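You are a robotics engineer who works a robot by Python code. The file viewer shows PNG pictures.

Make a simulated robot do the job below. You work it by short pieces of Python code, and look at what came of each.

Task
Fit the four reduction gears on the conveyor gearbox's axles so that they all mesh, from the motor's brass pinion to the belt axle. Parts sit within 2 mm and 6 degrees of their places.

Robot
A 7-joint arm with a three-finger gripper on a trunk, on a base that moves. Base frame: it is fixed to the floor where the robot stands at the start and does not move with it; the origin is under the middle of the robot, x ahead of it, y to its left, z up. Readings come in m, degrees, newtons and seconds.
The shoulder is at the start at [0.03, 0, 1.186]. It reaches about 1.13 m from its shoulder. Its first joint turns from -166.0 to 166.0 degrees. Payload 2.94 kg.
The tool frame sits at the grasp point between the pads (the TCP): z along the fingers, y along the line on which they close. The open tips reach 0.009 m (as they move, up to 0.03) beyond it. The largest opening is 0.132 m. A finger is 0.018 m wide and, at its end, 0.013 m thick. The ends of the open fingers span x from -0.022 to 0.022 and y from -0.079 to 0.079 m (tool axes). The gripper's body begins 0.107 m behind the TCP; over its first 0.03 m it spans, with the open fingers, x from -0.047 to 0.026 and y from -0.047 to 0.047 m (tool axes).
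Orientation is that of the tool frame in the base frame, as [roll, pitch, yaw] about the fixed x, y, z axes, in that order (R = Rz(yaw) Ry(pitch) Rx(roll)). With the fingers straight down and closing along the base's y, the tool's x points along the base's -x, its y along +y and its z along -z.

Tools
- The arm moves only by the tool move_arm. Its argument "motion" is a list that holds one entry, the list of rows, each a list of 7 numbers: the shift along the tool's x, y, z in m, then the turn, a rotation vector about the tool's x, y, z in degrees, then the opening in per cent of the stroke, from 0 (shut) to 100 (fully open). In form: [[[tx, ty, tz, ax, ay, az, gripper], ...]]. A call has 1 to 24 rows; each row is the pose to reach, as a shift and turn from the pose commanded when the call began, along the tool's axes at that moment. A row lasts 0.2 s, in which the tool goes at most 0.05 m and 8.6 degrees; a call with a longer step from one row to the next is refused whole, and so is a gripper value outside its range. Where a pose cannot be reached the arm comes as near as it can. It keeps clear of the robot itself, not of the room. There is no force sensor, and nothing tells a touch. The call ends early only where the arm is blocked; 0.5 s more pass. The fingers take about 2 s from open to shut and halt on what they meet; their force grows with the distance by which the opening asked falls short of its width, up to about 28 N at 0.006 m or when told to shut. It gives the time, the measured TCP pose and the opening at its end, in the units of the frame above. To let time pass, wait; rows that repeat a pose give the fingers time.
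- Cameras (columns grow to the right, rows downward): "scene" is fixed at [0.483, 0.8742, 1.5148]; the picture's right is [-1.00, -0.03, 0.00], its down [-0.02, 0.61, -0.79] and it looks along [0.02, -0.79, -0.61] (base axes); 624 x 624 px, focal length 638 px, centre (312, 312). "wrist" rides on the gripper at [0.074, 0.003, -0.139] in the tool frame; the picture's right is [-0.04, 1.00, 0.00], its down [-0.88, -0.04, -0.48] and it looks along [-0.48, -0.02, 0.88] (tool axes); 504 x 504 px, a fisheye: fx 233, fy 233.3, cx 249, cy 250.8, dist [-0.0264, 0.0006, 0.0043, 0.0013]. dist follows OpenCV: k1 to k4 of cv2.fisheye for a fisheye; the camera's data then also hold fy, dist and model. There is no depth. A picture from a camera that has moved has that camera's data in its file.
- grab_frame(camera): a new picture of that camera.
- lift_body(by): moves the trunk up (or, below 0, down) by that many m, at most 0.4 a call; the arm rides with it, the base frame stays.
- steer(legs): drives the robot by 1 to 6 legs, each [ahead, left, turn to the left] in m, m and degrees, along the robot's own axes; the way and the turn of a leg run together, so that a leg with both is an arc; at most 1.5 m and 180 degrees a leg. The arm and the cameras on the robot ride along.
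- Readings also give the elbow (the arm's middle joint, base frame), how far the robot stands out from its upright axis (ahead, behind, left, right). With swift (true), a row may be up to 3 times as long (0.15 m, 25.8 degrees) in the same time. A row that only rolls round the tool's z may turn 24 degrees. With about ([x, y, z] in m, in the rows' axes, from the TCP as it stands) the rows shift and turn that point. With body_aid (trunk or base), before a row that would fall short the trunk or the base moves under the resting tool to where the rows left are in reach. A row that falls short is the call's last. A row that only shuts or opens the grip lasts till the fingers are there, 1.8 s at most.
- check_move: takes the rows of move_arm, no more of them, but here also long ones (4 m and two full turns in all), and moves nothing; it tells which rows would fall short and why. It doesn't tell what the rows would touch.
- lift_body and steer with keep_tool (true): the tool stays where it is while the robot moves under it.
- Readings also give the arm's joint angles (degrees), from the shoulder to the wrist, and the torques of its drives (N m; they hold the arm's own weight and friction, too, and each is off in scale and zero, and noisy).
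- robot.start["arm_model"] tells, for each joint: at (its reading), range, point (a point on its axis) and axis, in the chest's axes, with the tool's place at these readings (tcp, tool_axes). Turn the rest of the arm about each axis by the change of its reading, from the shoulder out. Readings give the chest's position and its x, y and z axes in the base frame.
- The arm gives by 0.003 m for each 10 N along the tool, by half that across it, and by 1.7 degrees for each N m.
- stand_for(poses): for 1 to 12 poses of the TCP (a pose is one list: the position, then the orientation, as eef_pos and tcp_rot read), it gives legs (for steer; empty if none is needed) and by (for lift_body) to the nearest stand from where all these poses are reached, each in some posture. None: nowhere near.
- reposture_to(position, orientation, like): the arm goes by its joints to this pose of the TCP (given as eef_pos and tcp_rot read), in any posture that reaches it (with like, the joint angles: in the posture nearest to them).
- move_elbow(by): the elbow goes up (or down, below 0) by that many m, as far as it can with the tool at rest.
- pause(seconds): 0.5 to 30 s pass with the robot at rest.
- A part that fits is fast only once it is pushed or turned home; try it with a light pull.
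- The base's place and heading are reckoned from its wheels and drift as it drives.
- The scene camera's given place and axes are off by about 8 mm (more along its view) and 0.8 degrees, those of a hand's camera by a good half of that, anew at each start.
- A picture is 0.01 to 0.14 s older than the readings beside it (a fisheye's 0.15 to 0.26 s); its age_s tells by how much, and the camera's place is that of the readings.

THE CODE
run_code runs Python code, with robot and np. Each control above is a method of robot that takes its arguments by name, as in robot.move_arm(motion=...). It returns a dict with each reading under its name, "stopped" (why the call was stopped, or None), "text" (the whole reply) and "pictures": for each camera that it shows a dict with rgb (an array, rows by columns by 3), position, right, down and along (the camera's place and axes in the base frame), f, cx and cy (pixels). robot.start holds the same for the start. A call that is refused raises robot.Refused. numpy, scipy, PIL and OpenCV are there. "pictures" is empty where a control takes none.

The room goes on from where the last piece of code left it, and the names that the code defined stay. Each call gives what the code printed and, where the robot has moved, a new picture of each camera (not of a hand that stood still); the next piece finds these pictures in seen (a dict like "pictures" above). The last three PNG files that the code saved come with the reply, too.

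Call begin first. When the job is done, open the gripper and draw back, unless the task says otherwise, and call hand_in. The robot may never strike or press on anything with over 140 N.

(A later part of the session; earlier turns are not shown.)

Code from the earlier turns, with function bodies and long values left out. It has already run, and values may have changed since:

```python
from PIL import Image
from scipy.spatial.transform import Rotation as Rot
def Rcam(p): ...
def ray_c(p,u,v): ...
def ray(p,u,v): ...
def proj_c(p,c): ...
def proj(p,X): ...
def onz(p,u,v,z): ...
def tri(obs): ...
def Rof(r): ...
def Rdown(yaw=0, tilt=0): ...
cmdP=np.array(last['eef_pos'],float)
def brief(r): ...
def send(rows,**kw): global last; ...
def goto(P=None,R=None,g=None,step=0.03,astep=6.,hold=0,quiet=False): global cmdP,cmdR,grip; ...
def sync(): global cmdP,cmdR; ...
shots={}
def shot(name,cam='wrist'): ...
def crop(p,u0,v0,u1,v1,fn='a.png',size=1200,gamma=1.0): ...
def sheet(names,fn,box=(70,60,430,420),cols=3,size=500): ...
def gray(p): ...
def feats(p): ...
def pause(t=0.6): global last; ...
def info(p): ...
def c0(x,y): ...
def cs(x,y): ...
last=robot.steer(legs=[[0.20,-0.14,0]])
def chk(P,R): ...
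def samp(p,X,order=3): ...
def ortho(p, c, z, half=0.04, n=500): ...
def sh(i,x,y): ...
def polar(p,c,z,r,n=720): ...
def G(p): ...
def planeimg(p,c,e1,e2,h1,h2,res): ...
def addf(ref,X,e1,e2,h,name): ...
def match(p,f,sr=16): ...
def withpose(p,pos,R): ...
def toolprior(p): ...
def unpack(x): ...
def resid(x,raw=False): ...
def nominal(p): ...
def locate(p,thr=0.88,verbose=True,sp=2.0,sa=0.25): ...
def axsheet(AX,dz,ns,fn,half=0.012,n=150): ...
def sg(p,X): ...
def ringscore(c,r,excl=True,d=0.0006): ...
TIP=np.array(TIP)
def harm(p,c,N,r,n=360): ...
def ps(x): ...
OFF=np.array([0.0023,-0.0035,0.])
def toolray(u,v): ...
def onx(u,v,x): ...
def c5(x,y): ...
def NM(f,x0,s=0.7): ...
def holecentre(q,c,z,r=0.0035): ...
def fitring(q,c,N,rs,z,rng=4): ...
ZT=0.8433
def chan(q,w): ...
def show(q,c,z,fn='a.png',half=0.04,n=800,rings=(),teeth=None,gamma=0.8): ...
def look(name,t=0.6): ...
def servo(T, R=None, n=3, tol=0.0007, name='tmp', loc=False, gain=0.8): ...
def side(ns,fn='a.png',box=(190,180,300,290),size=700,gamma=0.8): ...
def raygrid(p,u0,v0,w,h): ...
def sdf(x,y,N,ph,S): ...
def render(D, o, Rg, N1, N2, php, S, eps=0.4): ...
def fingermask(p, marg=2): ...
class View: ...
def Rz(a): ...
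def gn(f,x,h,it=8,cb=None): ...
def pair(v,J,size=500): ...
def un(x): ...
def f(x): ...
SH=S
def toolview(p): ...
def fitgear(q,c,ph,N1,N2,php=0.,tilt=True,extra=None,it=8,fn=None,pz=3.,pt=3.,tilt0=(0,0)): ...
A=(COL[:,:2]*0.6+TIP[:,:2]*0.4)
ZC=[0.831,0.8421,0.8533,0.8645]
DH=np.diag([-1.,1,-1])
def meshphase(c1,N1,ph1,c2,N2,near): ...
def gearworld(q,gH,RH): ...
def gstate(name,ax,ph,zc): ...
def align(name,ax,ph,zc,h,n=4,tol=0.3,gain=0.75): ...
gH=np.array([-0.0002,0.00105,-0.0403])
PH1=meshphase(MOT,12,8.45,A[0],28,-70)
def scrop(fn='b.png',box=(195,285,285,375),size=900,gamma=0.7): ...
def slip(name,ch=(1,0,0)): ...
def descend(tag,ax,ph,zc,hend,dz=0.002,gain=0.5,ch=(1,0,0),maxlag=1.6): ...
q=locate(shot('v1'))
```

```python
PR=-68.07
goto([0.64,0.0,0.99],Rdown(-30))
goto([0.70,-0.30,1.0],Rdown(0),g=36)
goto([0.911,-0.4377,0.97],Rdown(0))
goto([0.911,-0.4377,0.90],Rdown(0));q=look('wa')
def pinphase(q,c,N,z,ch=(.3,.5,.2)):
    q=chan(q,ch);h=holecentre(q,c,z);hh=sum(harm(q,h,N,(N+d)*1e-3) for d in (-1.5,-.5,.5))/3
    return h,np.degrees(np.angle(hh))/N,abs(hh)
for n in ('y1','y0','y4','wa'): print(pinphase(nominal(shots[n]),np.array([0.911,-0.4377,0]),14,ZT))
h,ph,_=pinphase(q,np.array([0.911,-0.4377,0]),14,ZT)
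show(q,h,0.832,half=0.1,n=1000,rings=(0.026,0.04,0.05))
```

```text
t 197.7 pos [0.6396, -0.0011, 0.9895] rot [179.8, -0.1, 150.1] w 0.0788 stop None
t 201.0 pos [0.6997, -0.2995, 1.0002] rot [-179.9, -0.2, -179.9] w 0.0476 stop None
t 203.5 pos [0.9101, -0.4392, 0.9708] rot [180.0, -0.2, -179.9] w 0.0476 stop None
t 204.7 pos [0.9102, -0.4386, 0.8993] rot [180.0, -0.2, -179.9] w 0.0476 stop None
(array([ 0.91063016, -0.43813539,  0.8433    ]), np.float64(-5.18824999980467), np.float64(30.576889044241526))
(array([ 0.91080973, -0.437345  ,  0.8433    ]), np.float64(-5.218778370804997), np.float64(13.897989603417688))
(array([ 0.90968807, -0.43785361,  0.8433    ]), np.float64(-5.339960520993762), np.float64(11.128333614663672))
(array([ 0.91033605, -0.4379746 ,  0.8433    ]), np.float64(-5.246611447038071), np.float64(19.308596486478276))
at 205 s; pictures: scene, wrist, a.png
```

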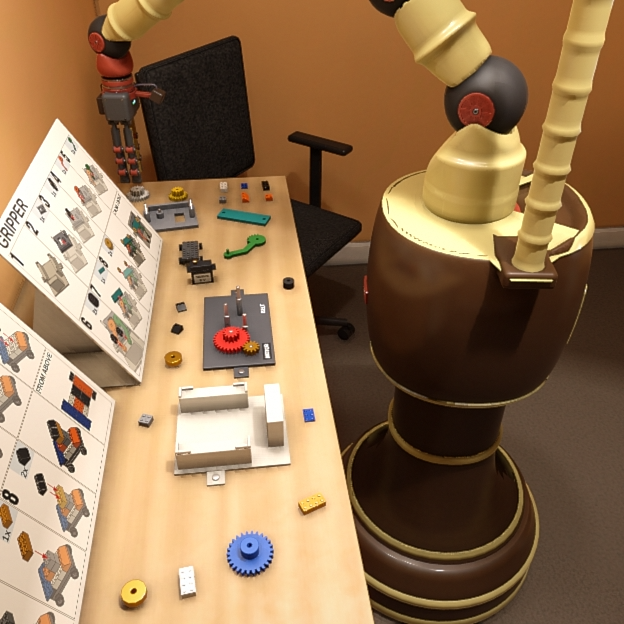

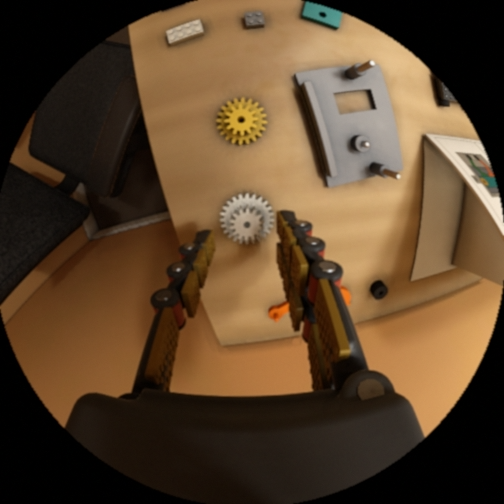

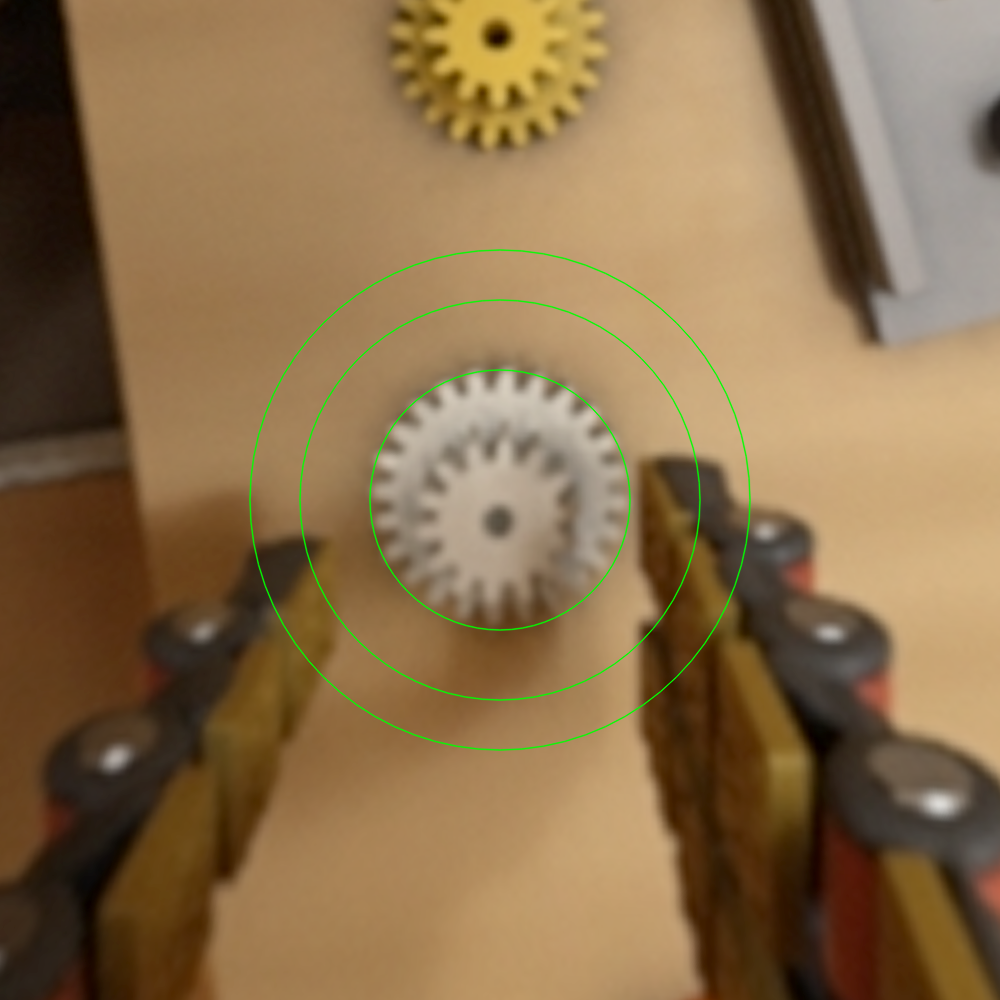

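```python
def clear(k,yaw,half):
    z0=ZC[k]+0.001+0.0113;obs=[]
    for j in range(4):
        if j==k: continue
        obs.append((A[j],0.003,ZC[j]+0.027))
        if j>k: obs.append((A[j],0.005,ZC[j]+0.001))
        else: obs.append((A[j],[0.014,0.016,0.014][j],ZC[j]+0.0225))
    best=1;M=Rz(yaw)[:2,:2]
    for c,r,top in obs:
        d=M.T@(c-A[k])
        for sgn,xs in ((1,0.022),(-1,0.009)):
            for th_,zz,ex_ in ((0.013,z0,0),(0.020,z0+0.021,0.002)):
                dx=max(abs(d[0])-xs-ex_,0);y=sgn*d[1];dy=max(0.011-y,y-(half+th_),0)
                best=min(best,max(np.hypot(dx,dy)-r,zz-top))
    return best*1e3
for k,half in ((1,0.020),(2,0.018),(3,0.017)):
    print(k,[(y,round(clear(k,y,half))) for y in range(-130,131,10)])
def grasp(tag,c,yaw,gopen,gclose,z=0.863):
    Rg=Rdown(yaw)
    goto([c[0],c[1],0.875],Rg,g=gopen,step=0.008)
    servo([c[0],c[1],0.875],Rg,n=1)
    goto(cmdP+[0,0,z-0.875],step=0.003,quiet=True)
    q=servo([c[0],c[1],z],Rg,name=tag+'0',n=3,tol=0.0009,gain=0.6)
    return q
q=grasp('wg',[0.9104,-0.4380],7.6,36,0)
print(q['TP']);fitgear(toolview(shots['wg0']),[0,0,-0.0403],64.5,24,14,fn='a.png')
```

```text
1 [(-130, -3), (-120, -3), (-110, -3), (-100, -3), (-90, -3), (-80, -3), (-70, -3), (-60, -3), (-50, -2), (-40, 0), (-30, 0), (-20, -1), (-10, -2), (0, -3), (10, -1), (20, 1), (30, 1), (40, 1), (50, -3), (60, -3), (70, -3), (80, -3), (90, -1), (100, 4), (110, 1), (120, 1), (130, 0)]
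2 [(-130, -1), (-120, 0), (-110, 0), (-100, 0), (-90, 1), (-80, 1), (-70, 1), (-60, 2), (-50, 1), (-40, -3), (-30, -3), (-20, -3), (-10, -3), (0, 1), (10, 1), (20, 1), (30, -3), (40, -3), (50, -1), (60, 0), (70, 0), (80, 0), (90, -2), (100, -3), (110, -2), (120, -3), (130, -3)]
3 [(-130, 11), (-120, 7), (-110, 3), (-100, 1), (-90, 1), (-80, 1), (-70, 1), (-60, -1), (-50, 1), (-40, 1), (-30, 1), (-20, 1), (-10, 1), (0, 1), (10, -2), (20, 1), (30, 1), (40, 1), (50, 1), (60, 4), (70, 8), (80, 12), (90, 11), (100, 7), (110, 3), (120, 1), (130, 1)]
t 207.3 pos [0.9112, -0.4394, 0.8764] rot [179.9, 0.3, -172.6] w 0.0476 stop None
  err mm [-0.74  0.37 -0.62] deg [-0.12  0.23  0.18]
  err mm [-0.3  -0.75  0.07] deg [-0.2  -0.37  0.07]
  err mm [ 0.19 -0.65 -0.32] deg [-0.23 -0.32  0.06]
[ 0.91020754 -0.43735362  0.86331787]
gear [ -0.08  -0.51 -39.22] phase 64.21 tilt [-1.07  0.21] err 6.24
at 211 s; pictures: scene, wrist, a.png
```

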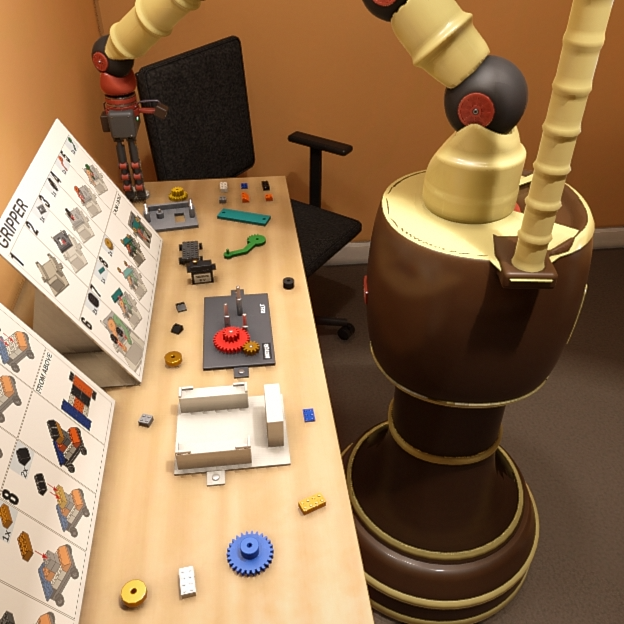

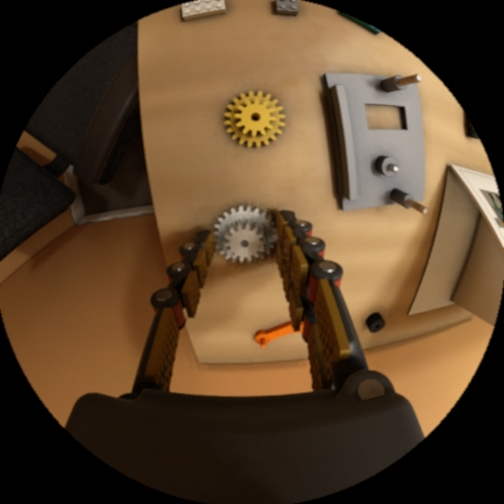

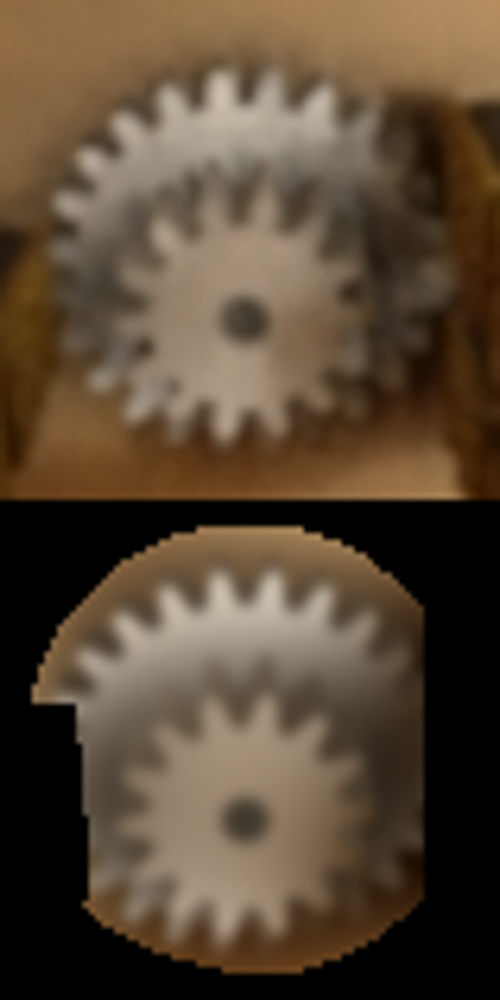

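```python
goto(cmdP+[0,0,0.001],quiet=True)
goto(g=27,hold=1); q0=look('wg1')
goto(g=19.8,hold=3); q1=look('wg2',1.0); brief(last); print(q0['TP'],q1['TP'])
goto(cmdP+[0,0,0.015],step=0.004); q2=look('wg3')
goto(cmdP+[-0.01,0,0.06],step=0.015); q3=look('wg4')
side(['wg2','wg3','wg4'],size=520)
for n in ('wg1','wg2','wg3','wg4'):
    fitgear(toolview(shots[n]),[0,0,-0.041],64.5,24,14,fn='b.png',pz=0.5,pt=0.5)
def clear2(k,yaw,half):
    z0=ZC[k]+0.001+0.012;best=1;M=Rz(yaw)[:2,:2]
    for j in range(4):
        if j==k: continue
        top=ZC[j]+0.026;d=M.T@(A[j]-A[k])
        for sgn,xs in ((1,0.022),(-1,0.009)):
            for th_,zz,ex_ in ((0.013,z0,0),(0.020,z0+0.021,0.002)):
                if zz>top+0.003: continue
                dx=max(abs(d[0])-xs-ex_,0);y=sgn*d[1];dy=max(0.011-y,y-(half+th_),0)
                best=min(best,np.hypot(dx,dy)-0.003)
    return best*1e3
for k,half in ((1,0.019),(2,0.017),(3,0.016)):
    print(k,[(y,round(clear2(k,y,half))) for y in range(-130,131,5) if clear2(k,y,half)>2])
```

```text
t 212.7 pos [0.9093, -0.4385, 0.8646] rot [179.8, -0.4, -172.5] w 0.0357 stop None
t 214.9 pos [0.9099, -0.438, 0.8663] rot [179.9, -0.2, -172.5] w 0.0301 stop None
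t 215.9 pos [0.9099, -0.438, 0.8663] rot [179.9, -0.2, -172.5] w 0.0301 stop None
[ 0.90945482 -0.43715647  0.86360931] [ 0.90983214 -0.43702305  0.8658928 ]
t 217.2 pos [0.9094, -0.4364, 0.8784] rot [179.8, -0.3, -172.5] w 0.0301 stop None
t 219.3 pos [0.8999, -0.438, 0.9383] rot [179.8, -0.3, -172.5] w 0.0301 stop None
gear [ -0.46  -0.2  -39.78] phase 64.54 tilt [-0.23 -0.23] err 5.39
gear [ -0.43   0.84 -41.13] phase 64.36 tilt [-0.66 -0.05] err 3.81
gear [ -0.99   0.9  -40.35] phase 64.44 tilt [-0.67  0.96] err 4.23
gear [ -0.31   0.91 -41.71] phase 64.55 tilt [-0.49  0.27] err 4.89
1 [(20, 3), (25, 5), (30, 6), (35, 5), (40, 2), (100, 4), (105, 6), (110, 9), (115, 8), (120, 5), (125, 2)]
2 [(-85, 3), (-80, 6), (-75, 8), (-70, 11), (-65, 10), (-60, 7), (-55, 4), (0, 3), (5, 6), (10, 4), (15, 3)]
3 [(-130, 22), (-125, 20), (-120, 18), (-115, 16), (-110, 14), (-105, 13), (-100, 11), (-95, 10), (-90, 9), (-85, 7), (-80, 5), (-75, 3), (-50, 3), (-45, 4), (-40, 5), (-35, 6), (-30, 6), (-25, 6), (-20, 6), (-15, 5), (-10, 4), (-5, 3), (20, 3), (25, 5), (30, 7), (35, 8), (40, 10), (45, 11), (50, 12), (55, 14), (60, 15), (65, 17), (70, 19), (75, 21), (80, 23), (85, 23), (90, 22), (95, 20), (100, 18), (105, 16), (110, 14), (115, 12), (120, 9), (125, 7), (130, 5)]
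at 220 s; pictures: scene, wrist, a.png, b.png
```

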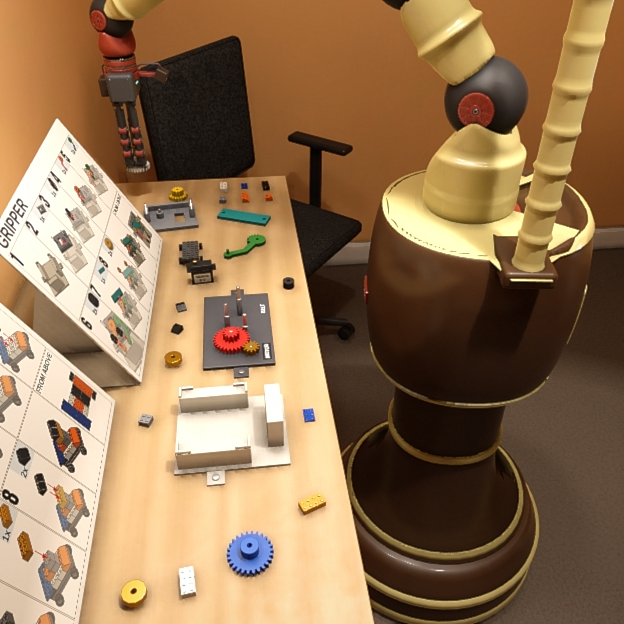

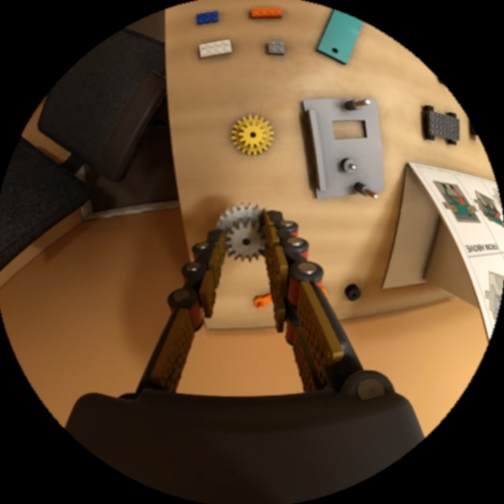

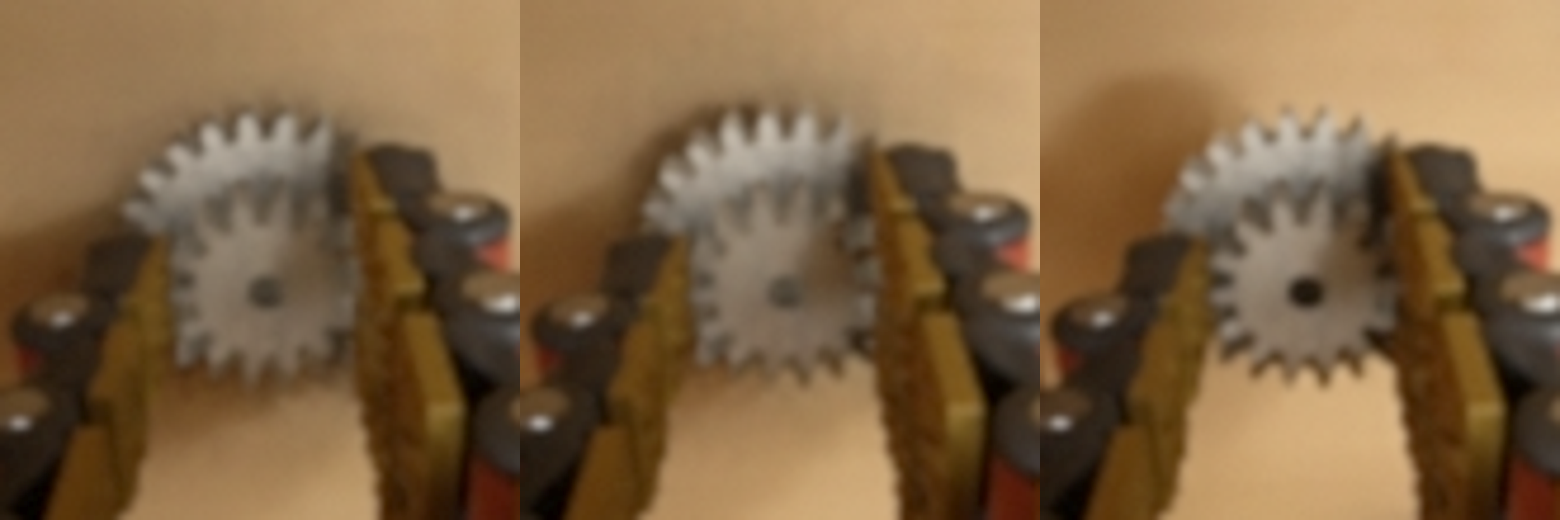

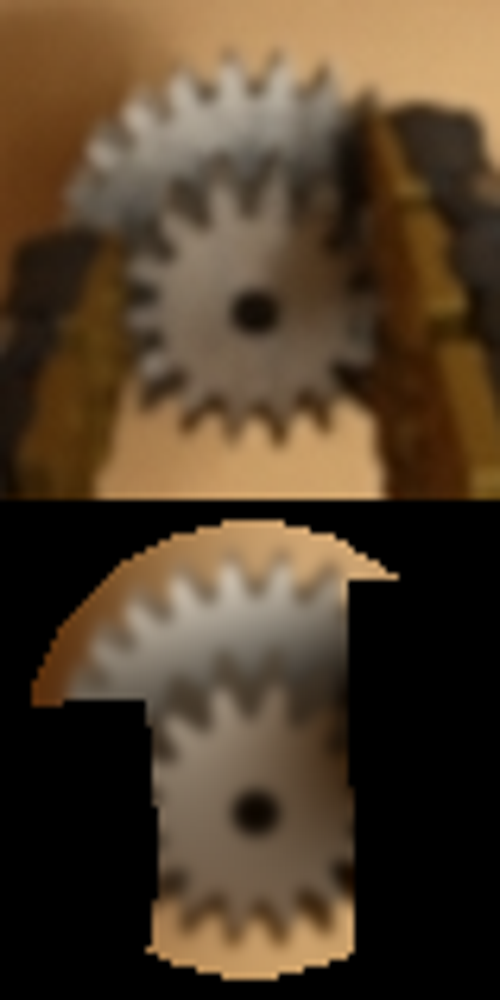

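```python
gH=np.array([-0.0002,0.0009,-0.0419]);RH=Rot.from_rotvec([-0.25,-0.1,0],degrees=True).as_matrix()@Rz(64.5)
PH2=meshphase(A[0],12,-67.95,A[1],24,110+64.5);print(PH2-64.5,clear2(1,PH2-64.5,0.019))
Rt=Rz(PH2)@RH.T@DH;T=np.r_[A[1],0]-OFF-Rt@DH@gH
print(chk([T[0],T[1],0.885],Rt))
goto([0.72,-0.40,0.99],Rdown(10))
goto([0.63,-0.05,0.99],Rdown(60))
goto([T[0],T[1],0.975],Rt)
print(last['joint angles'])
_gs=gstate
def gearworld(q,gH,RH):
    M=q['TR']@DH;c=q['TP']+M@gH;Rw=M@RH
    return c,Rw,np.degrees(np.arctan2(Rw[1,0],Rw[0,0]))
PH2=(PH2+180)%360-180
q=align('p0',A[1],PH2,ZC[1],0.09,n=1);locate(shots['p0'])
crop(q,130,100,370,340,gamma=0.8);scrop()
```

```text
109.74669650875092 8.597674549996318
every row is in reach
t 221.8 pos [0.7201, -0.4009, 0.9914] rot [-179.7, -0.1, -170.1] w 0.0301 stop None
t 225.6 pos [0.6305, -0.0497, 0.9901] rot [-179.9, 0.1, -120.1] w 0.0301 stop None
t 227.9 pos [0.6087, 0.0468, 0.9749] rot [179.9, 0.0, -70.3] w 0.0301 stop None
[-25.8, -5.7, 40.0, 108.3, 0.2, 37.3, -84.1]
p0: dxy -1.53 +1.47 h 90.94 dphase -0.15 tilt [-0.16 -0.19] z-cmd -0.06 w 0.0301 tq [-19.52, -19.47, -8.62]
p0: dxy -0.12 -0.20 h 90.30 dphase -0.15 tilt [-0.08  0.35] z-cmd -0.01 w 0.0301 tq [-20.07, -19.02, -8.84]
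loc n 31 med 0.1 TCP [0.6111 0.0438 0.9743] vs cmd [ 0.98 -2.34 -0.01] rot vs cmd [-0.35 -0.08 -0.15] sd [0.18 0.17 0.23 0.05 0.08 0.03]
at 230 s; pictures: scene, wrist, a.png, b.png
```

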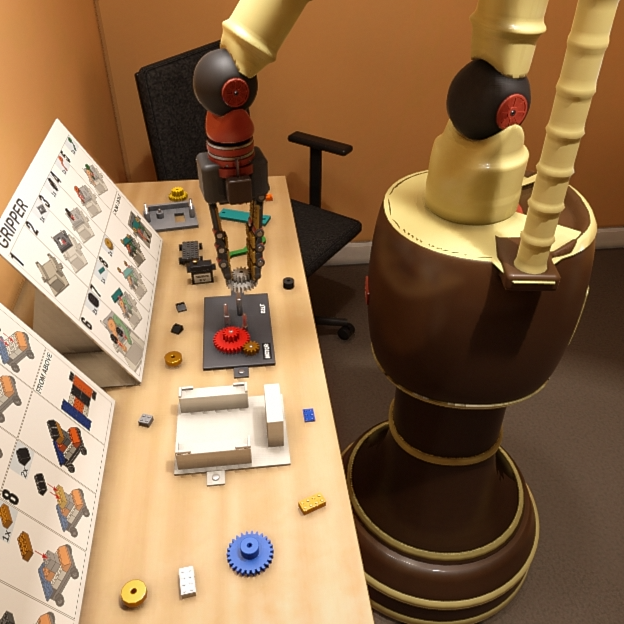

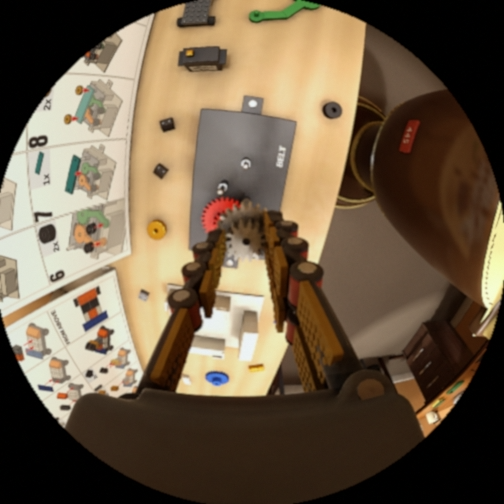

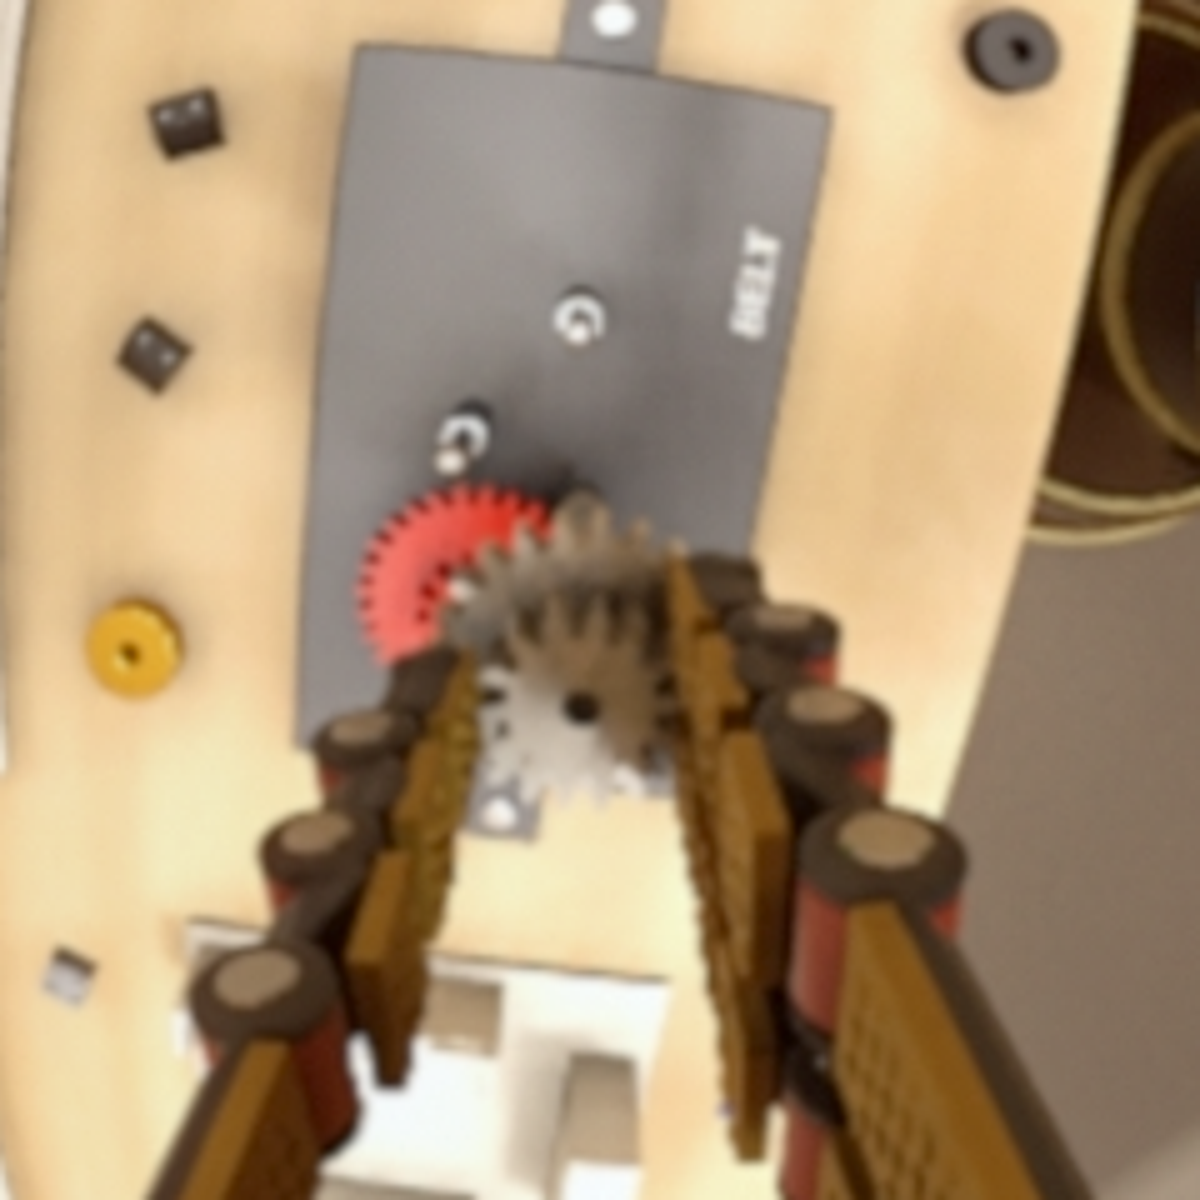

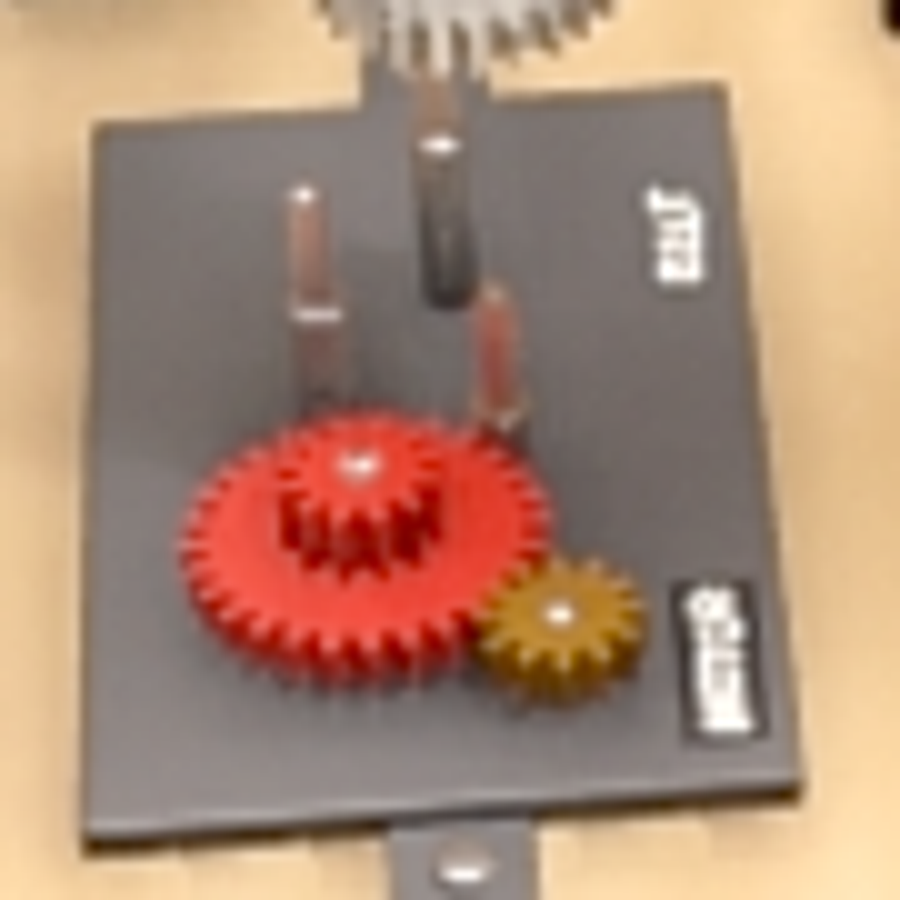

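```python
CH=(.3,.5,.2)
slip('wg4',CH);slip('p0',CH)
goto(cmdP+[0,0,-0.042],step=0.01)
q=align('p1',A[1],PH2,ZC[1],0.047,n=2,tol=0.5)
goto(cmdP+[0,0,-0.013],step=0.004)
q=align('p2',A[1],PH2,ZC[1],0.033,n=3,tol=0.35,gain=0.6);locate(shots['p2']);slip('p2',CH)
for j in (2,3): print(j,onz(q,*proj(q,TIP[j]),TIP[j][2]))
Image.fromarray(np.hstack([show(q,TIP[j],TIP[j][2],None,half=0.012,n=400,rings=(0.003,)) for j in (2,3)])).save('c.png')
scrop();crop(q,170,140,330,300,gamma=0.7,size=900)
```

```text
hole in hand [-0.2   1.25]
    hole in hand [-0.97  1.52]
t 231.1 pos [0.6104, 0.0477, 0.9311] rot [179.7, -0.5, -70.4] w 0.0301 stop None
p1: dxy +0.98 +0.91 h 48.20 dphase -0.15 tilt [-0.09  0.34] z-cmd -0.10 w 0.0301 tq [-21.74, -18.88, -7.44]
p1: dxy -0.11 +0.79 h 47.51 dphase -0.15 tilt [-0.11  0.34] z-cmd +0.11 w 0.0301 tq [-20.86, -20.11, -7.72]
p1: dxy -0.07 -0.25 h 47.69 dphase -0.16 tilt [-0.14  0.34] z-cmd +0.67 w 0.0301 tq [-21.57, -19.13, -8.11]
t 234.6 pos [0.611, 0.0447, 0.9184] rot [179.7, -0.4, -70.4] w 0.0301 stop None
p2: dxy +0.38 -1.24 h 34.23 dphase -0.16 tilt [-0.12  0.34] z-cmd +0.21 w 0.0301 tq [-21.33, -19.28, -6.97]
p2: dxy +0.29 -0.34 h 33.66 dphase -0.18 tilt [-0.12  0.36] z-cmd +0.38 w 0.0301 tq [-21.13, -19.18, -7.59]
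loc n 23 med 0.12 TCP [0.6115 0.0436 0.9177] vs cmd [ 2.24 -1.95  0.38] rot vs cmd [-0.36 -0.12 -0.39] sd [0.12 0.12 0.18 0.05 0.06 0.03]
    hole in hand [-1.03  1.55]
2 [0.64254197 0.03052913 0.87742175]
3 [ 0.6253975  -0.00347953  0.88861102]
at 236 s; pictures: scene, wrist, c.png, b.png, a.png
```

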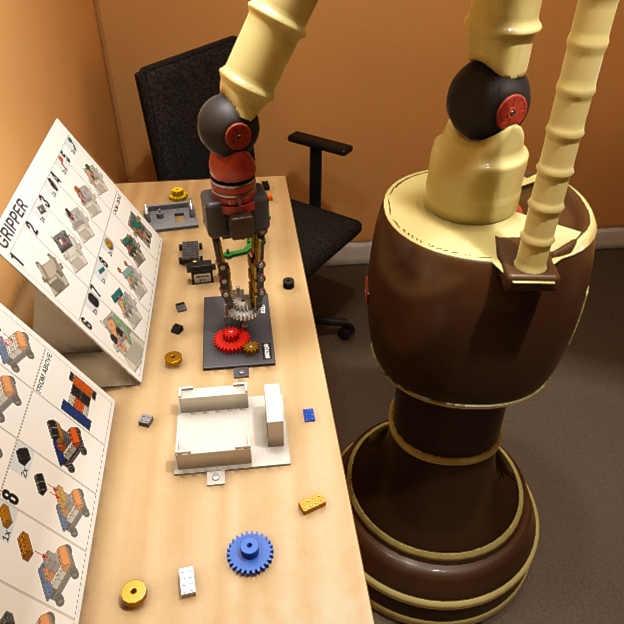

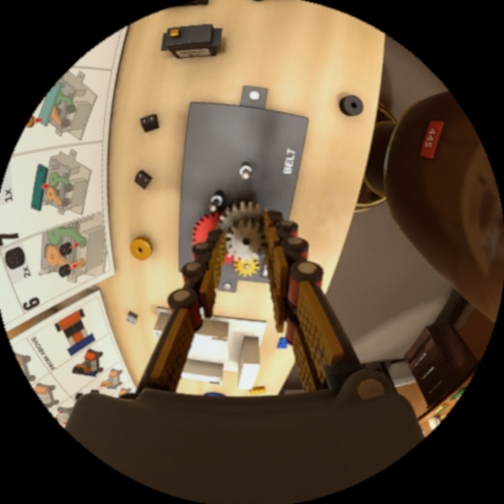

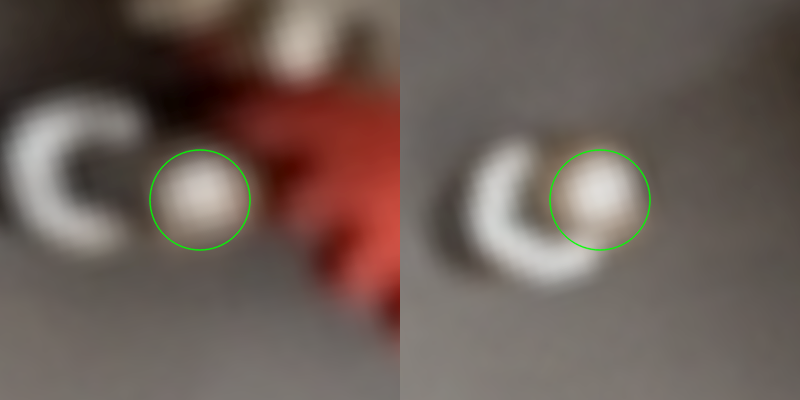

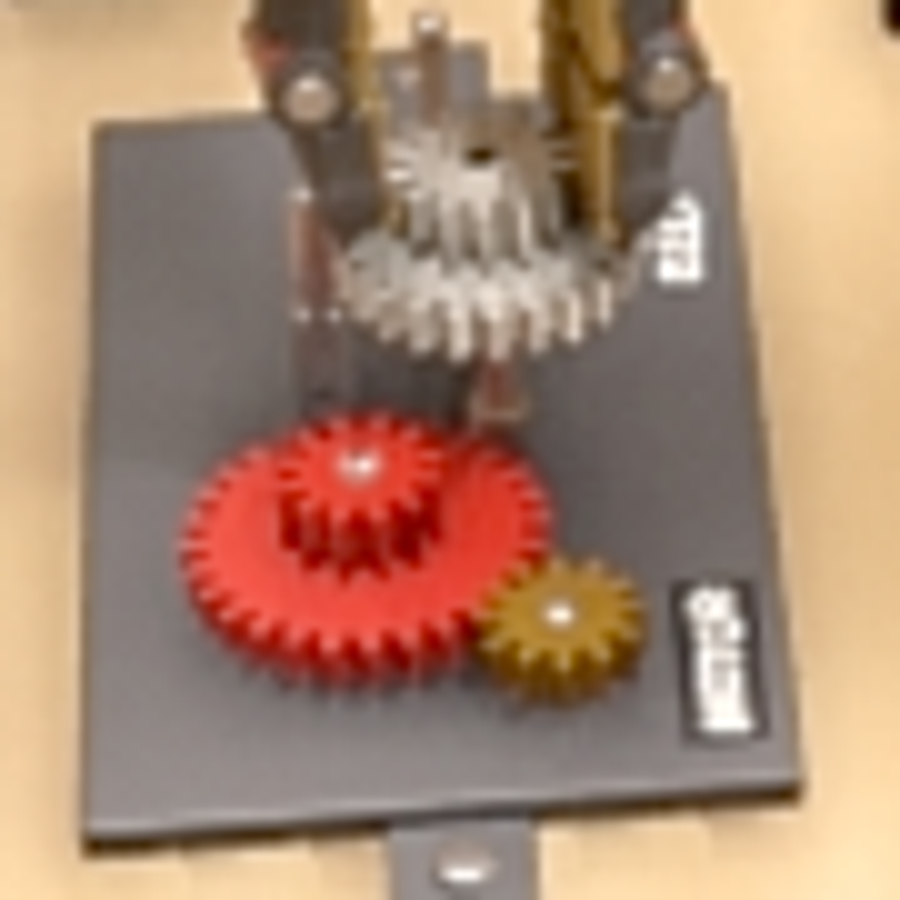

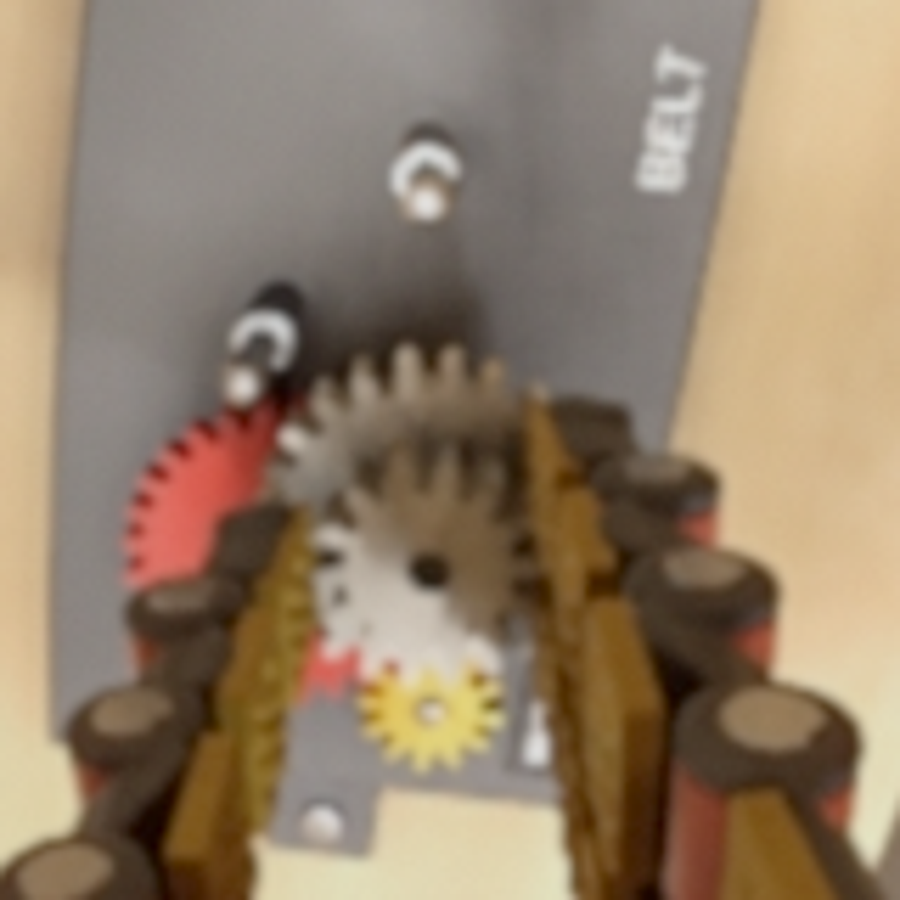

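```python
ims=[]
for n in ('wg4','p0','p2'):
    tv=toolview(shots[n])
    fitgear(tv,gH,64.5,24,14,pz=0.1,pt=0.5)
    ims.append(np.vstack([show(tv,gH,gH[2]+SH['H']*1e-3,None,half=0.03,n=540,rings=(0.003,0.016),teeth=[(14,64.5)],gamma=0.6),show(tv,gH,gH[2]+SH['hw']*1e-3,None,half=0.03,n=540,rings=(0.026,),teeth=[(24,64.5)],gamma=0.6)]))
Image.fromarray(np.hstack(ims)).save('a.png')
```

```text
gear [ -0.21   0.89 -41.91] phase 64.55 tilt [-0.56  0.24] err 4.91
gear [ -0.37   1.23 -41.93] phase 65.53 tilt [ 0.05 -0.31] err 9.13
gear [ -0.44   1.   -41.86] phase 65.17 tilt [-0.58 -0.33] err 8.83
at 236 s; pictures: a.png
```

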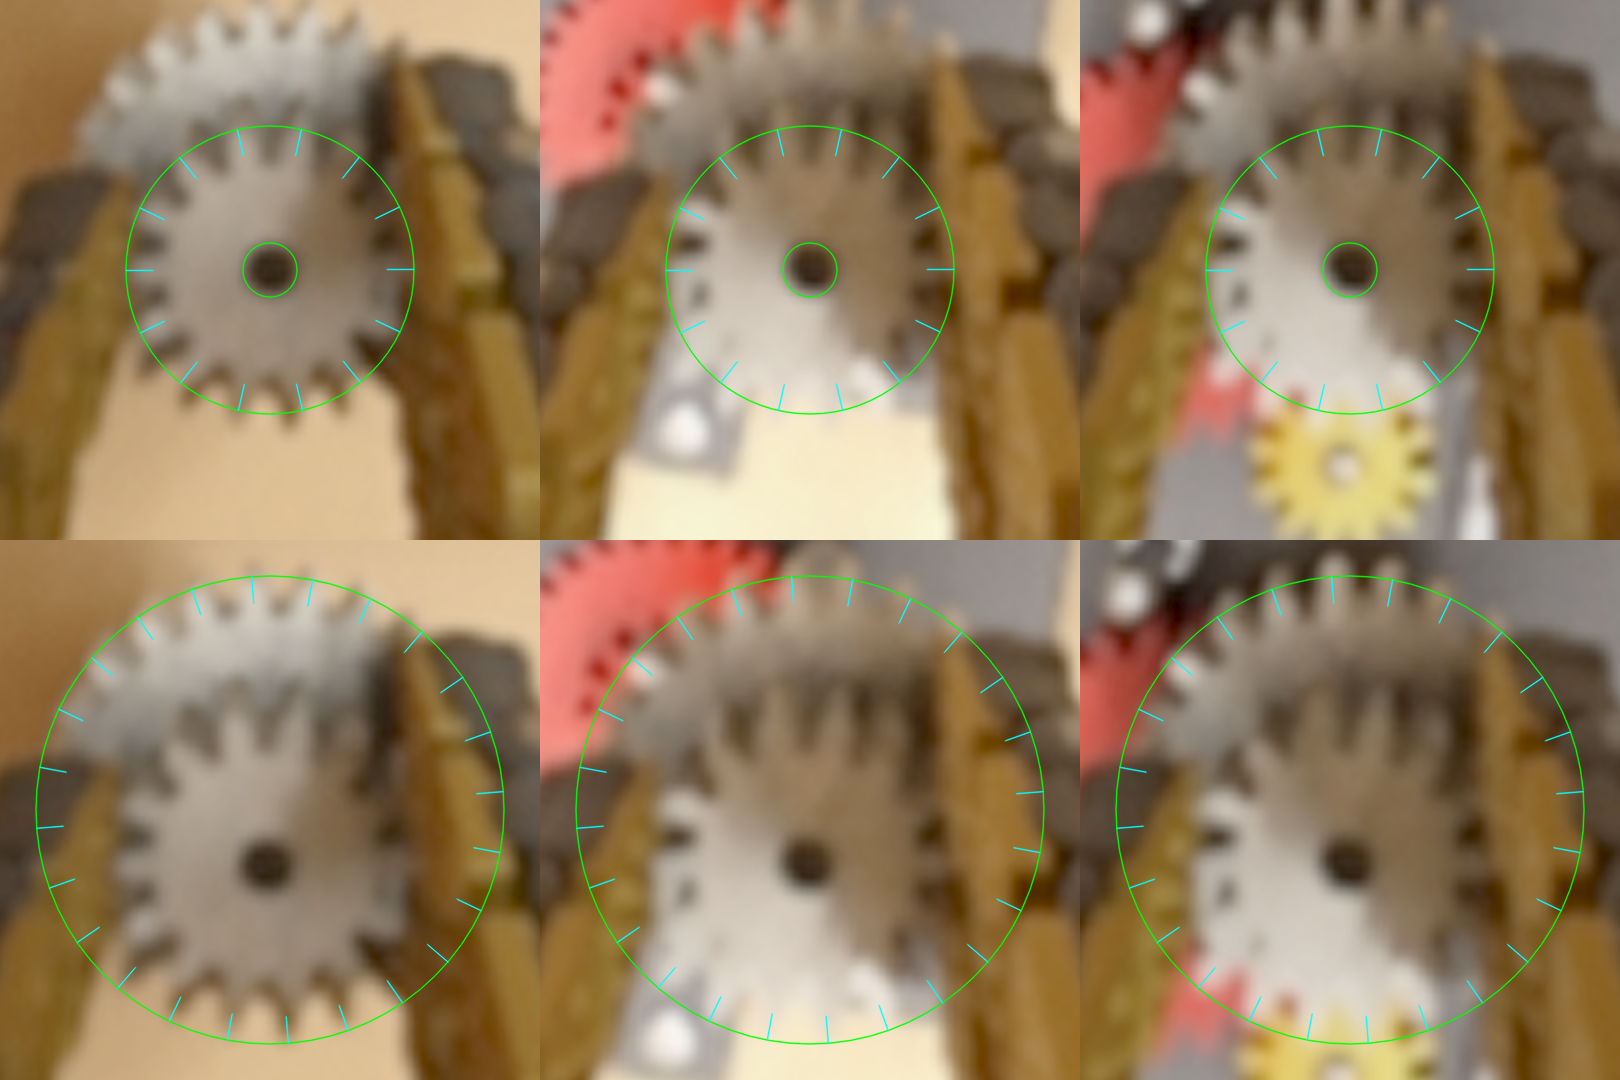

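```python
q=descend('d',A[1],PH2,ZC[1],0.020,gain=0.5,ch=CH,maxlag=1.8)
scrop();crop(q,170,140,330,300,gamma=0.7,size=900)
```

```text
ds: dxy +0.31 -0.31 h 33.65 dphase -0.17 tilt [-0.11  0.36] z-cmd +0.37 w 0.0301 tq [-20.96, -19.46, -7.41]
    hole in hand [-1.04  1.59]
d1: dxy -0.67 -0.41 h 30.96 dphase -0.17 tilt [-0.09  0.33] z-cmd -0.32 w 0.0301 tq [-21.64, -19.36, -8.12]
    hole in hand [-1.02  1.66]
d2: dxy -0.59 +0.54 h 29.26 dphase -0.17 tilt [-0.09  0.32] z-cmd -0.02 w 0.0301 tq [-21.27, -19.86, -7.64]
    hole in hand [-1.04  1.59]
d3: dxy +0.34 +0.50 h 27.54 dphase -0.17 tilt [-0.09  0.32] z-cmd +0.25 w 0.0301 tq [-21.21, -19.48, -7.3]
    hole in hand [-1.01  1.63]
d4: dxy +0.17 -0.14 h 26.43 dphase +0.30 tilt [-0.18  0.05] z-cmd +1.15 w 0.0301 tq [-20.75, -18.98, -7.05]
    hole in hand [-1.1   1.53]
d5: dxy -0.24 +0.20 h 23.47 dphase +0.30 tilt [-0.34 -0.09] z-cmd +0.19 w 0.0301 tq [-21.17, -18.34, -5.41]
    hole in hand [-1.13  1.66]
d6: dxy -0.12 +0.10 h 20.51 dphase +0.30 tilt [-0.22 -0.09] z-cmd -0.76 w 0.0301 tq [-20.91, -19.25, -7.04]
    hole in hand [-1.04  1.7 ]
at 243 s; pictures: scene, wrist, b.png, a.png
```

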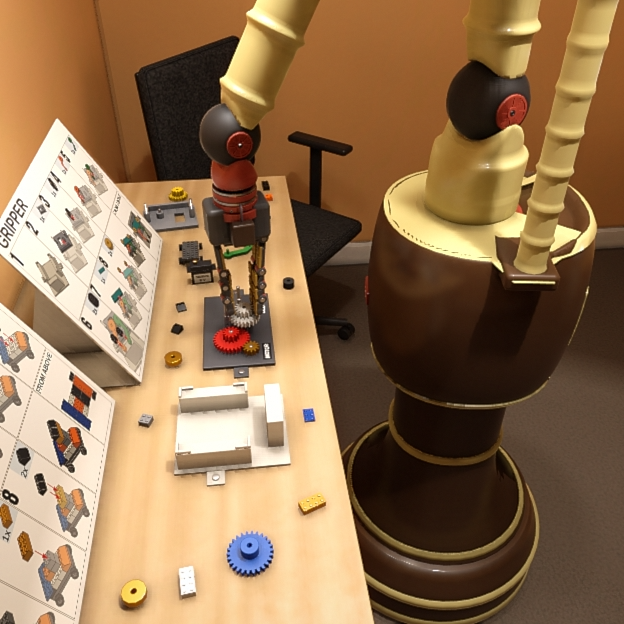

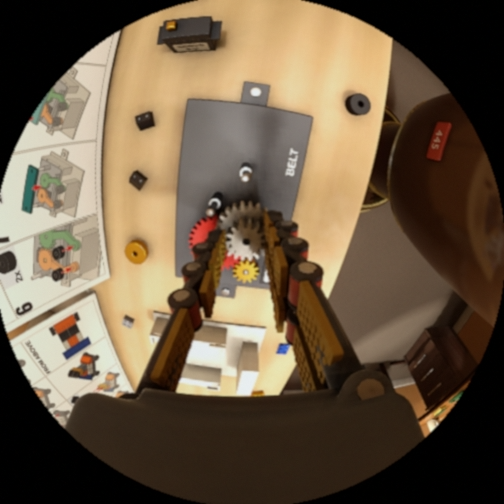

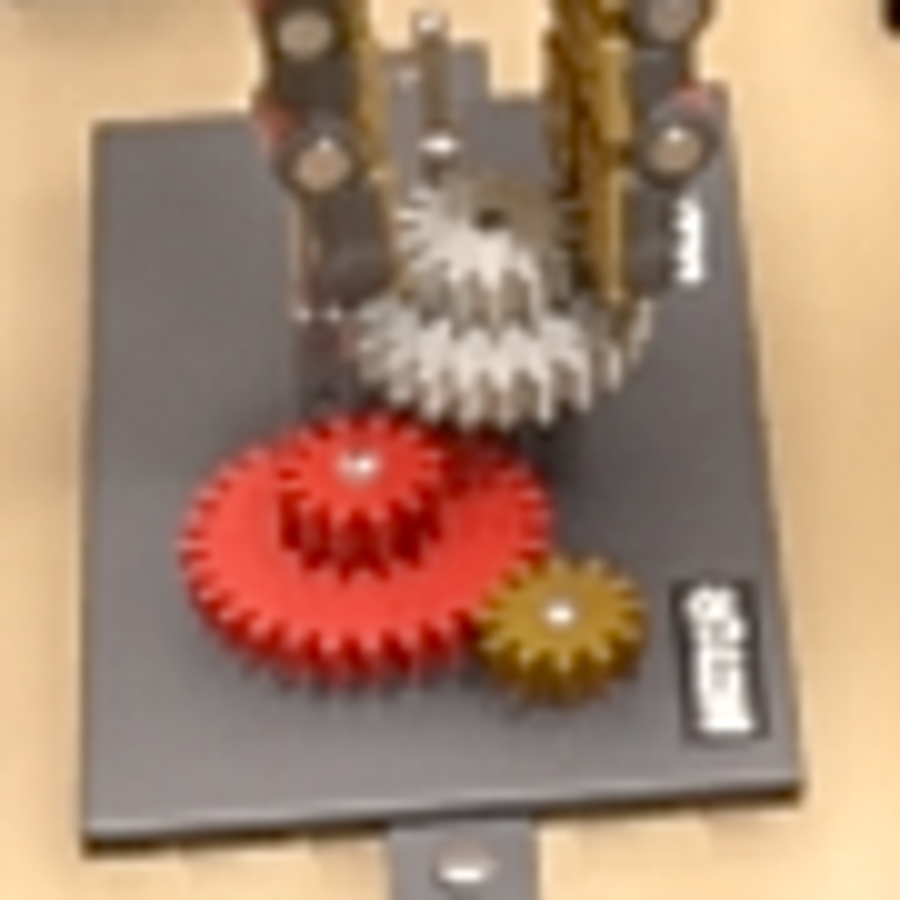

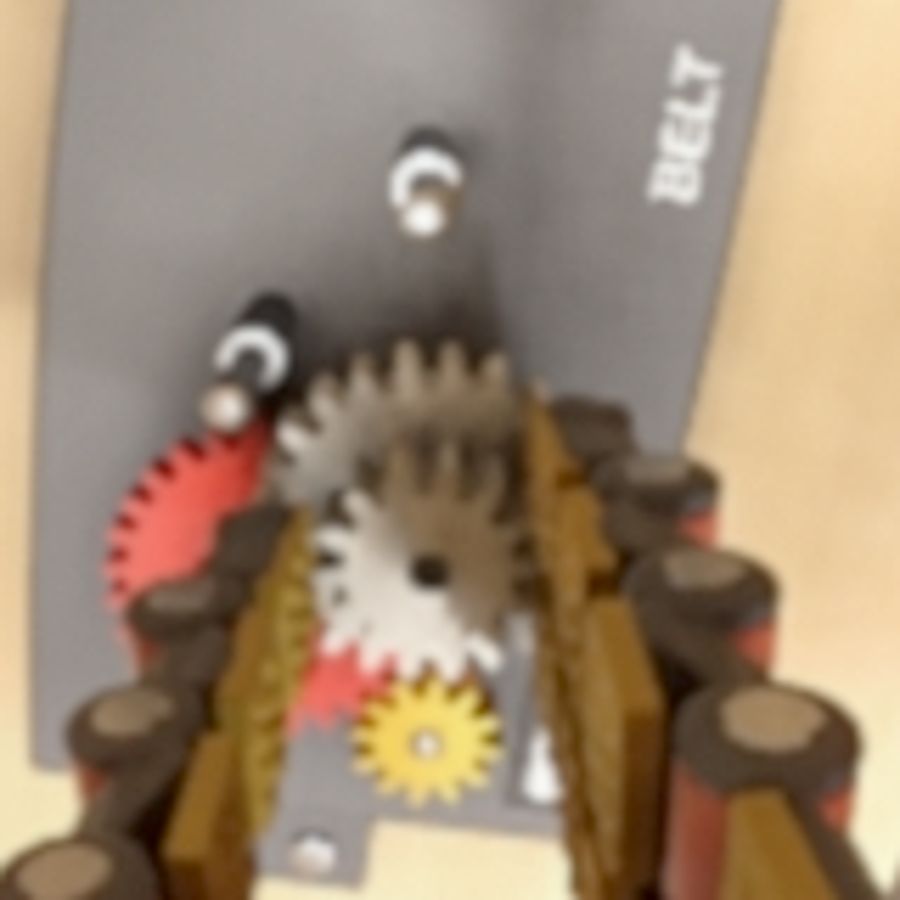

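```python
q=descend('e',A[1],PH2,ZC[1],0.003,gain=0.2,ch=CH,maxlag=2.4)
scrop();crop(q,170,140,330,300,gamma=0.7,size=900)
```

```text
es: dxy -0.11 +0.09 h 20.55 dphase +0.30 tilt [-0.22 -0.09] z-cmd -0.72 w 0.0301 tq [-21.12, -19.37, -6.87]
    hole in hand [-1.08  1.61]
e1: dxy -0.05 +0.03 h 18.84 dphase +0.30 tilt [-0.18 -0.1 ] z-cmd -0.43 w 0.0301 tq [-21.53, -19.06, -6.93]
    hole in hand [-1.11  1.6 ]
e2: dxy +0.02 +0.05 h 16.70 dphase +0.30 tilt [-0.13 -0.12] z-cmd -0.58 w 0.0301 tq [-21.46, -19.17, -6.67]
    hole in hand [-1.04  1.67]
e3: dxy +0.11 +0.05 h 15.22 dphase +0.30 tilt [-0.11 -0.13] z-cmd -0.06 w 0.0301 tq [-20.95, -18.57, -6.55]
    hole in hand [-1.23  1.56]
e4: dxy +0.11 +0.00 h 13.82 dphase +0.30 tilt [-0.13 -0.14] z-cmd +0.54 w 0.0301 tq [-21.0, -18.39, -6.34]
    hole in hand [-1.23  1.54]
e5: dxy +0.28 -0.06 h 11.86 dphase +0.30 tilt [ 0.05 -0.13] z-cmd +0.58 w 0.0301 tq [-21.55, -20.44, -8.21]
    hole in hand [-1.11  1.51]
e6: dxy +0.31 -0.12 h 10.25 dphase +0.30 tilt [-0.04 -0.12] z-cmd +0.97 w 0.0301 tq [-22.18, -19.31, -6.7]
    hole in hand [-0.98  1.49]
e7: dxy +0.36 -0.26 h 8.15 dphase +0.28 tilt [0.05 0.02] z-cmd +0.86 w 0.0301 tq [-22.8, -20.59, -8.56]
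    hole in hand [-0.81  1.49]
e8: dxy +0.36 -0.29 h 6.52 dphase +0.29 tilt [0.08 0.08] z-cmd +1.24 w 0.0301 tq [-22.89, -20.29, -8.8]
    hole in hand [-0.56  1.49]
e9: dxy +0.39 -0.29 h 3.89 dphase +0.29 tilt [-0.08  0.1 ] z-cmd +0.61 w 0.0301 tq [-22.97, -19.67, -7.75]
    hole in hand [-0.95  1.45]
e10: dxy +0.43 -0.30 h 3.40 dphase +0.31 tilt [-0.11 -0.03] z-cmd +1.01 w 0.0301 tq [-20.51, -19.26, -7.38]
    hole in hand [-0.84  1.93]
at 254 s; pictures: scene, wrist, b.png, a.png
```

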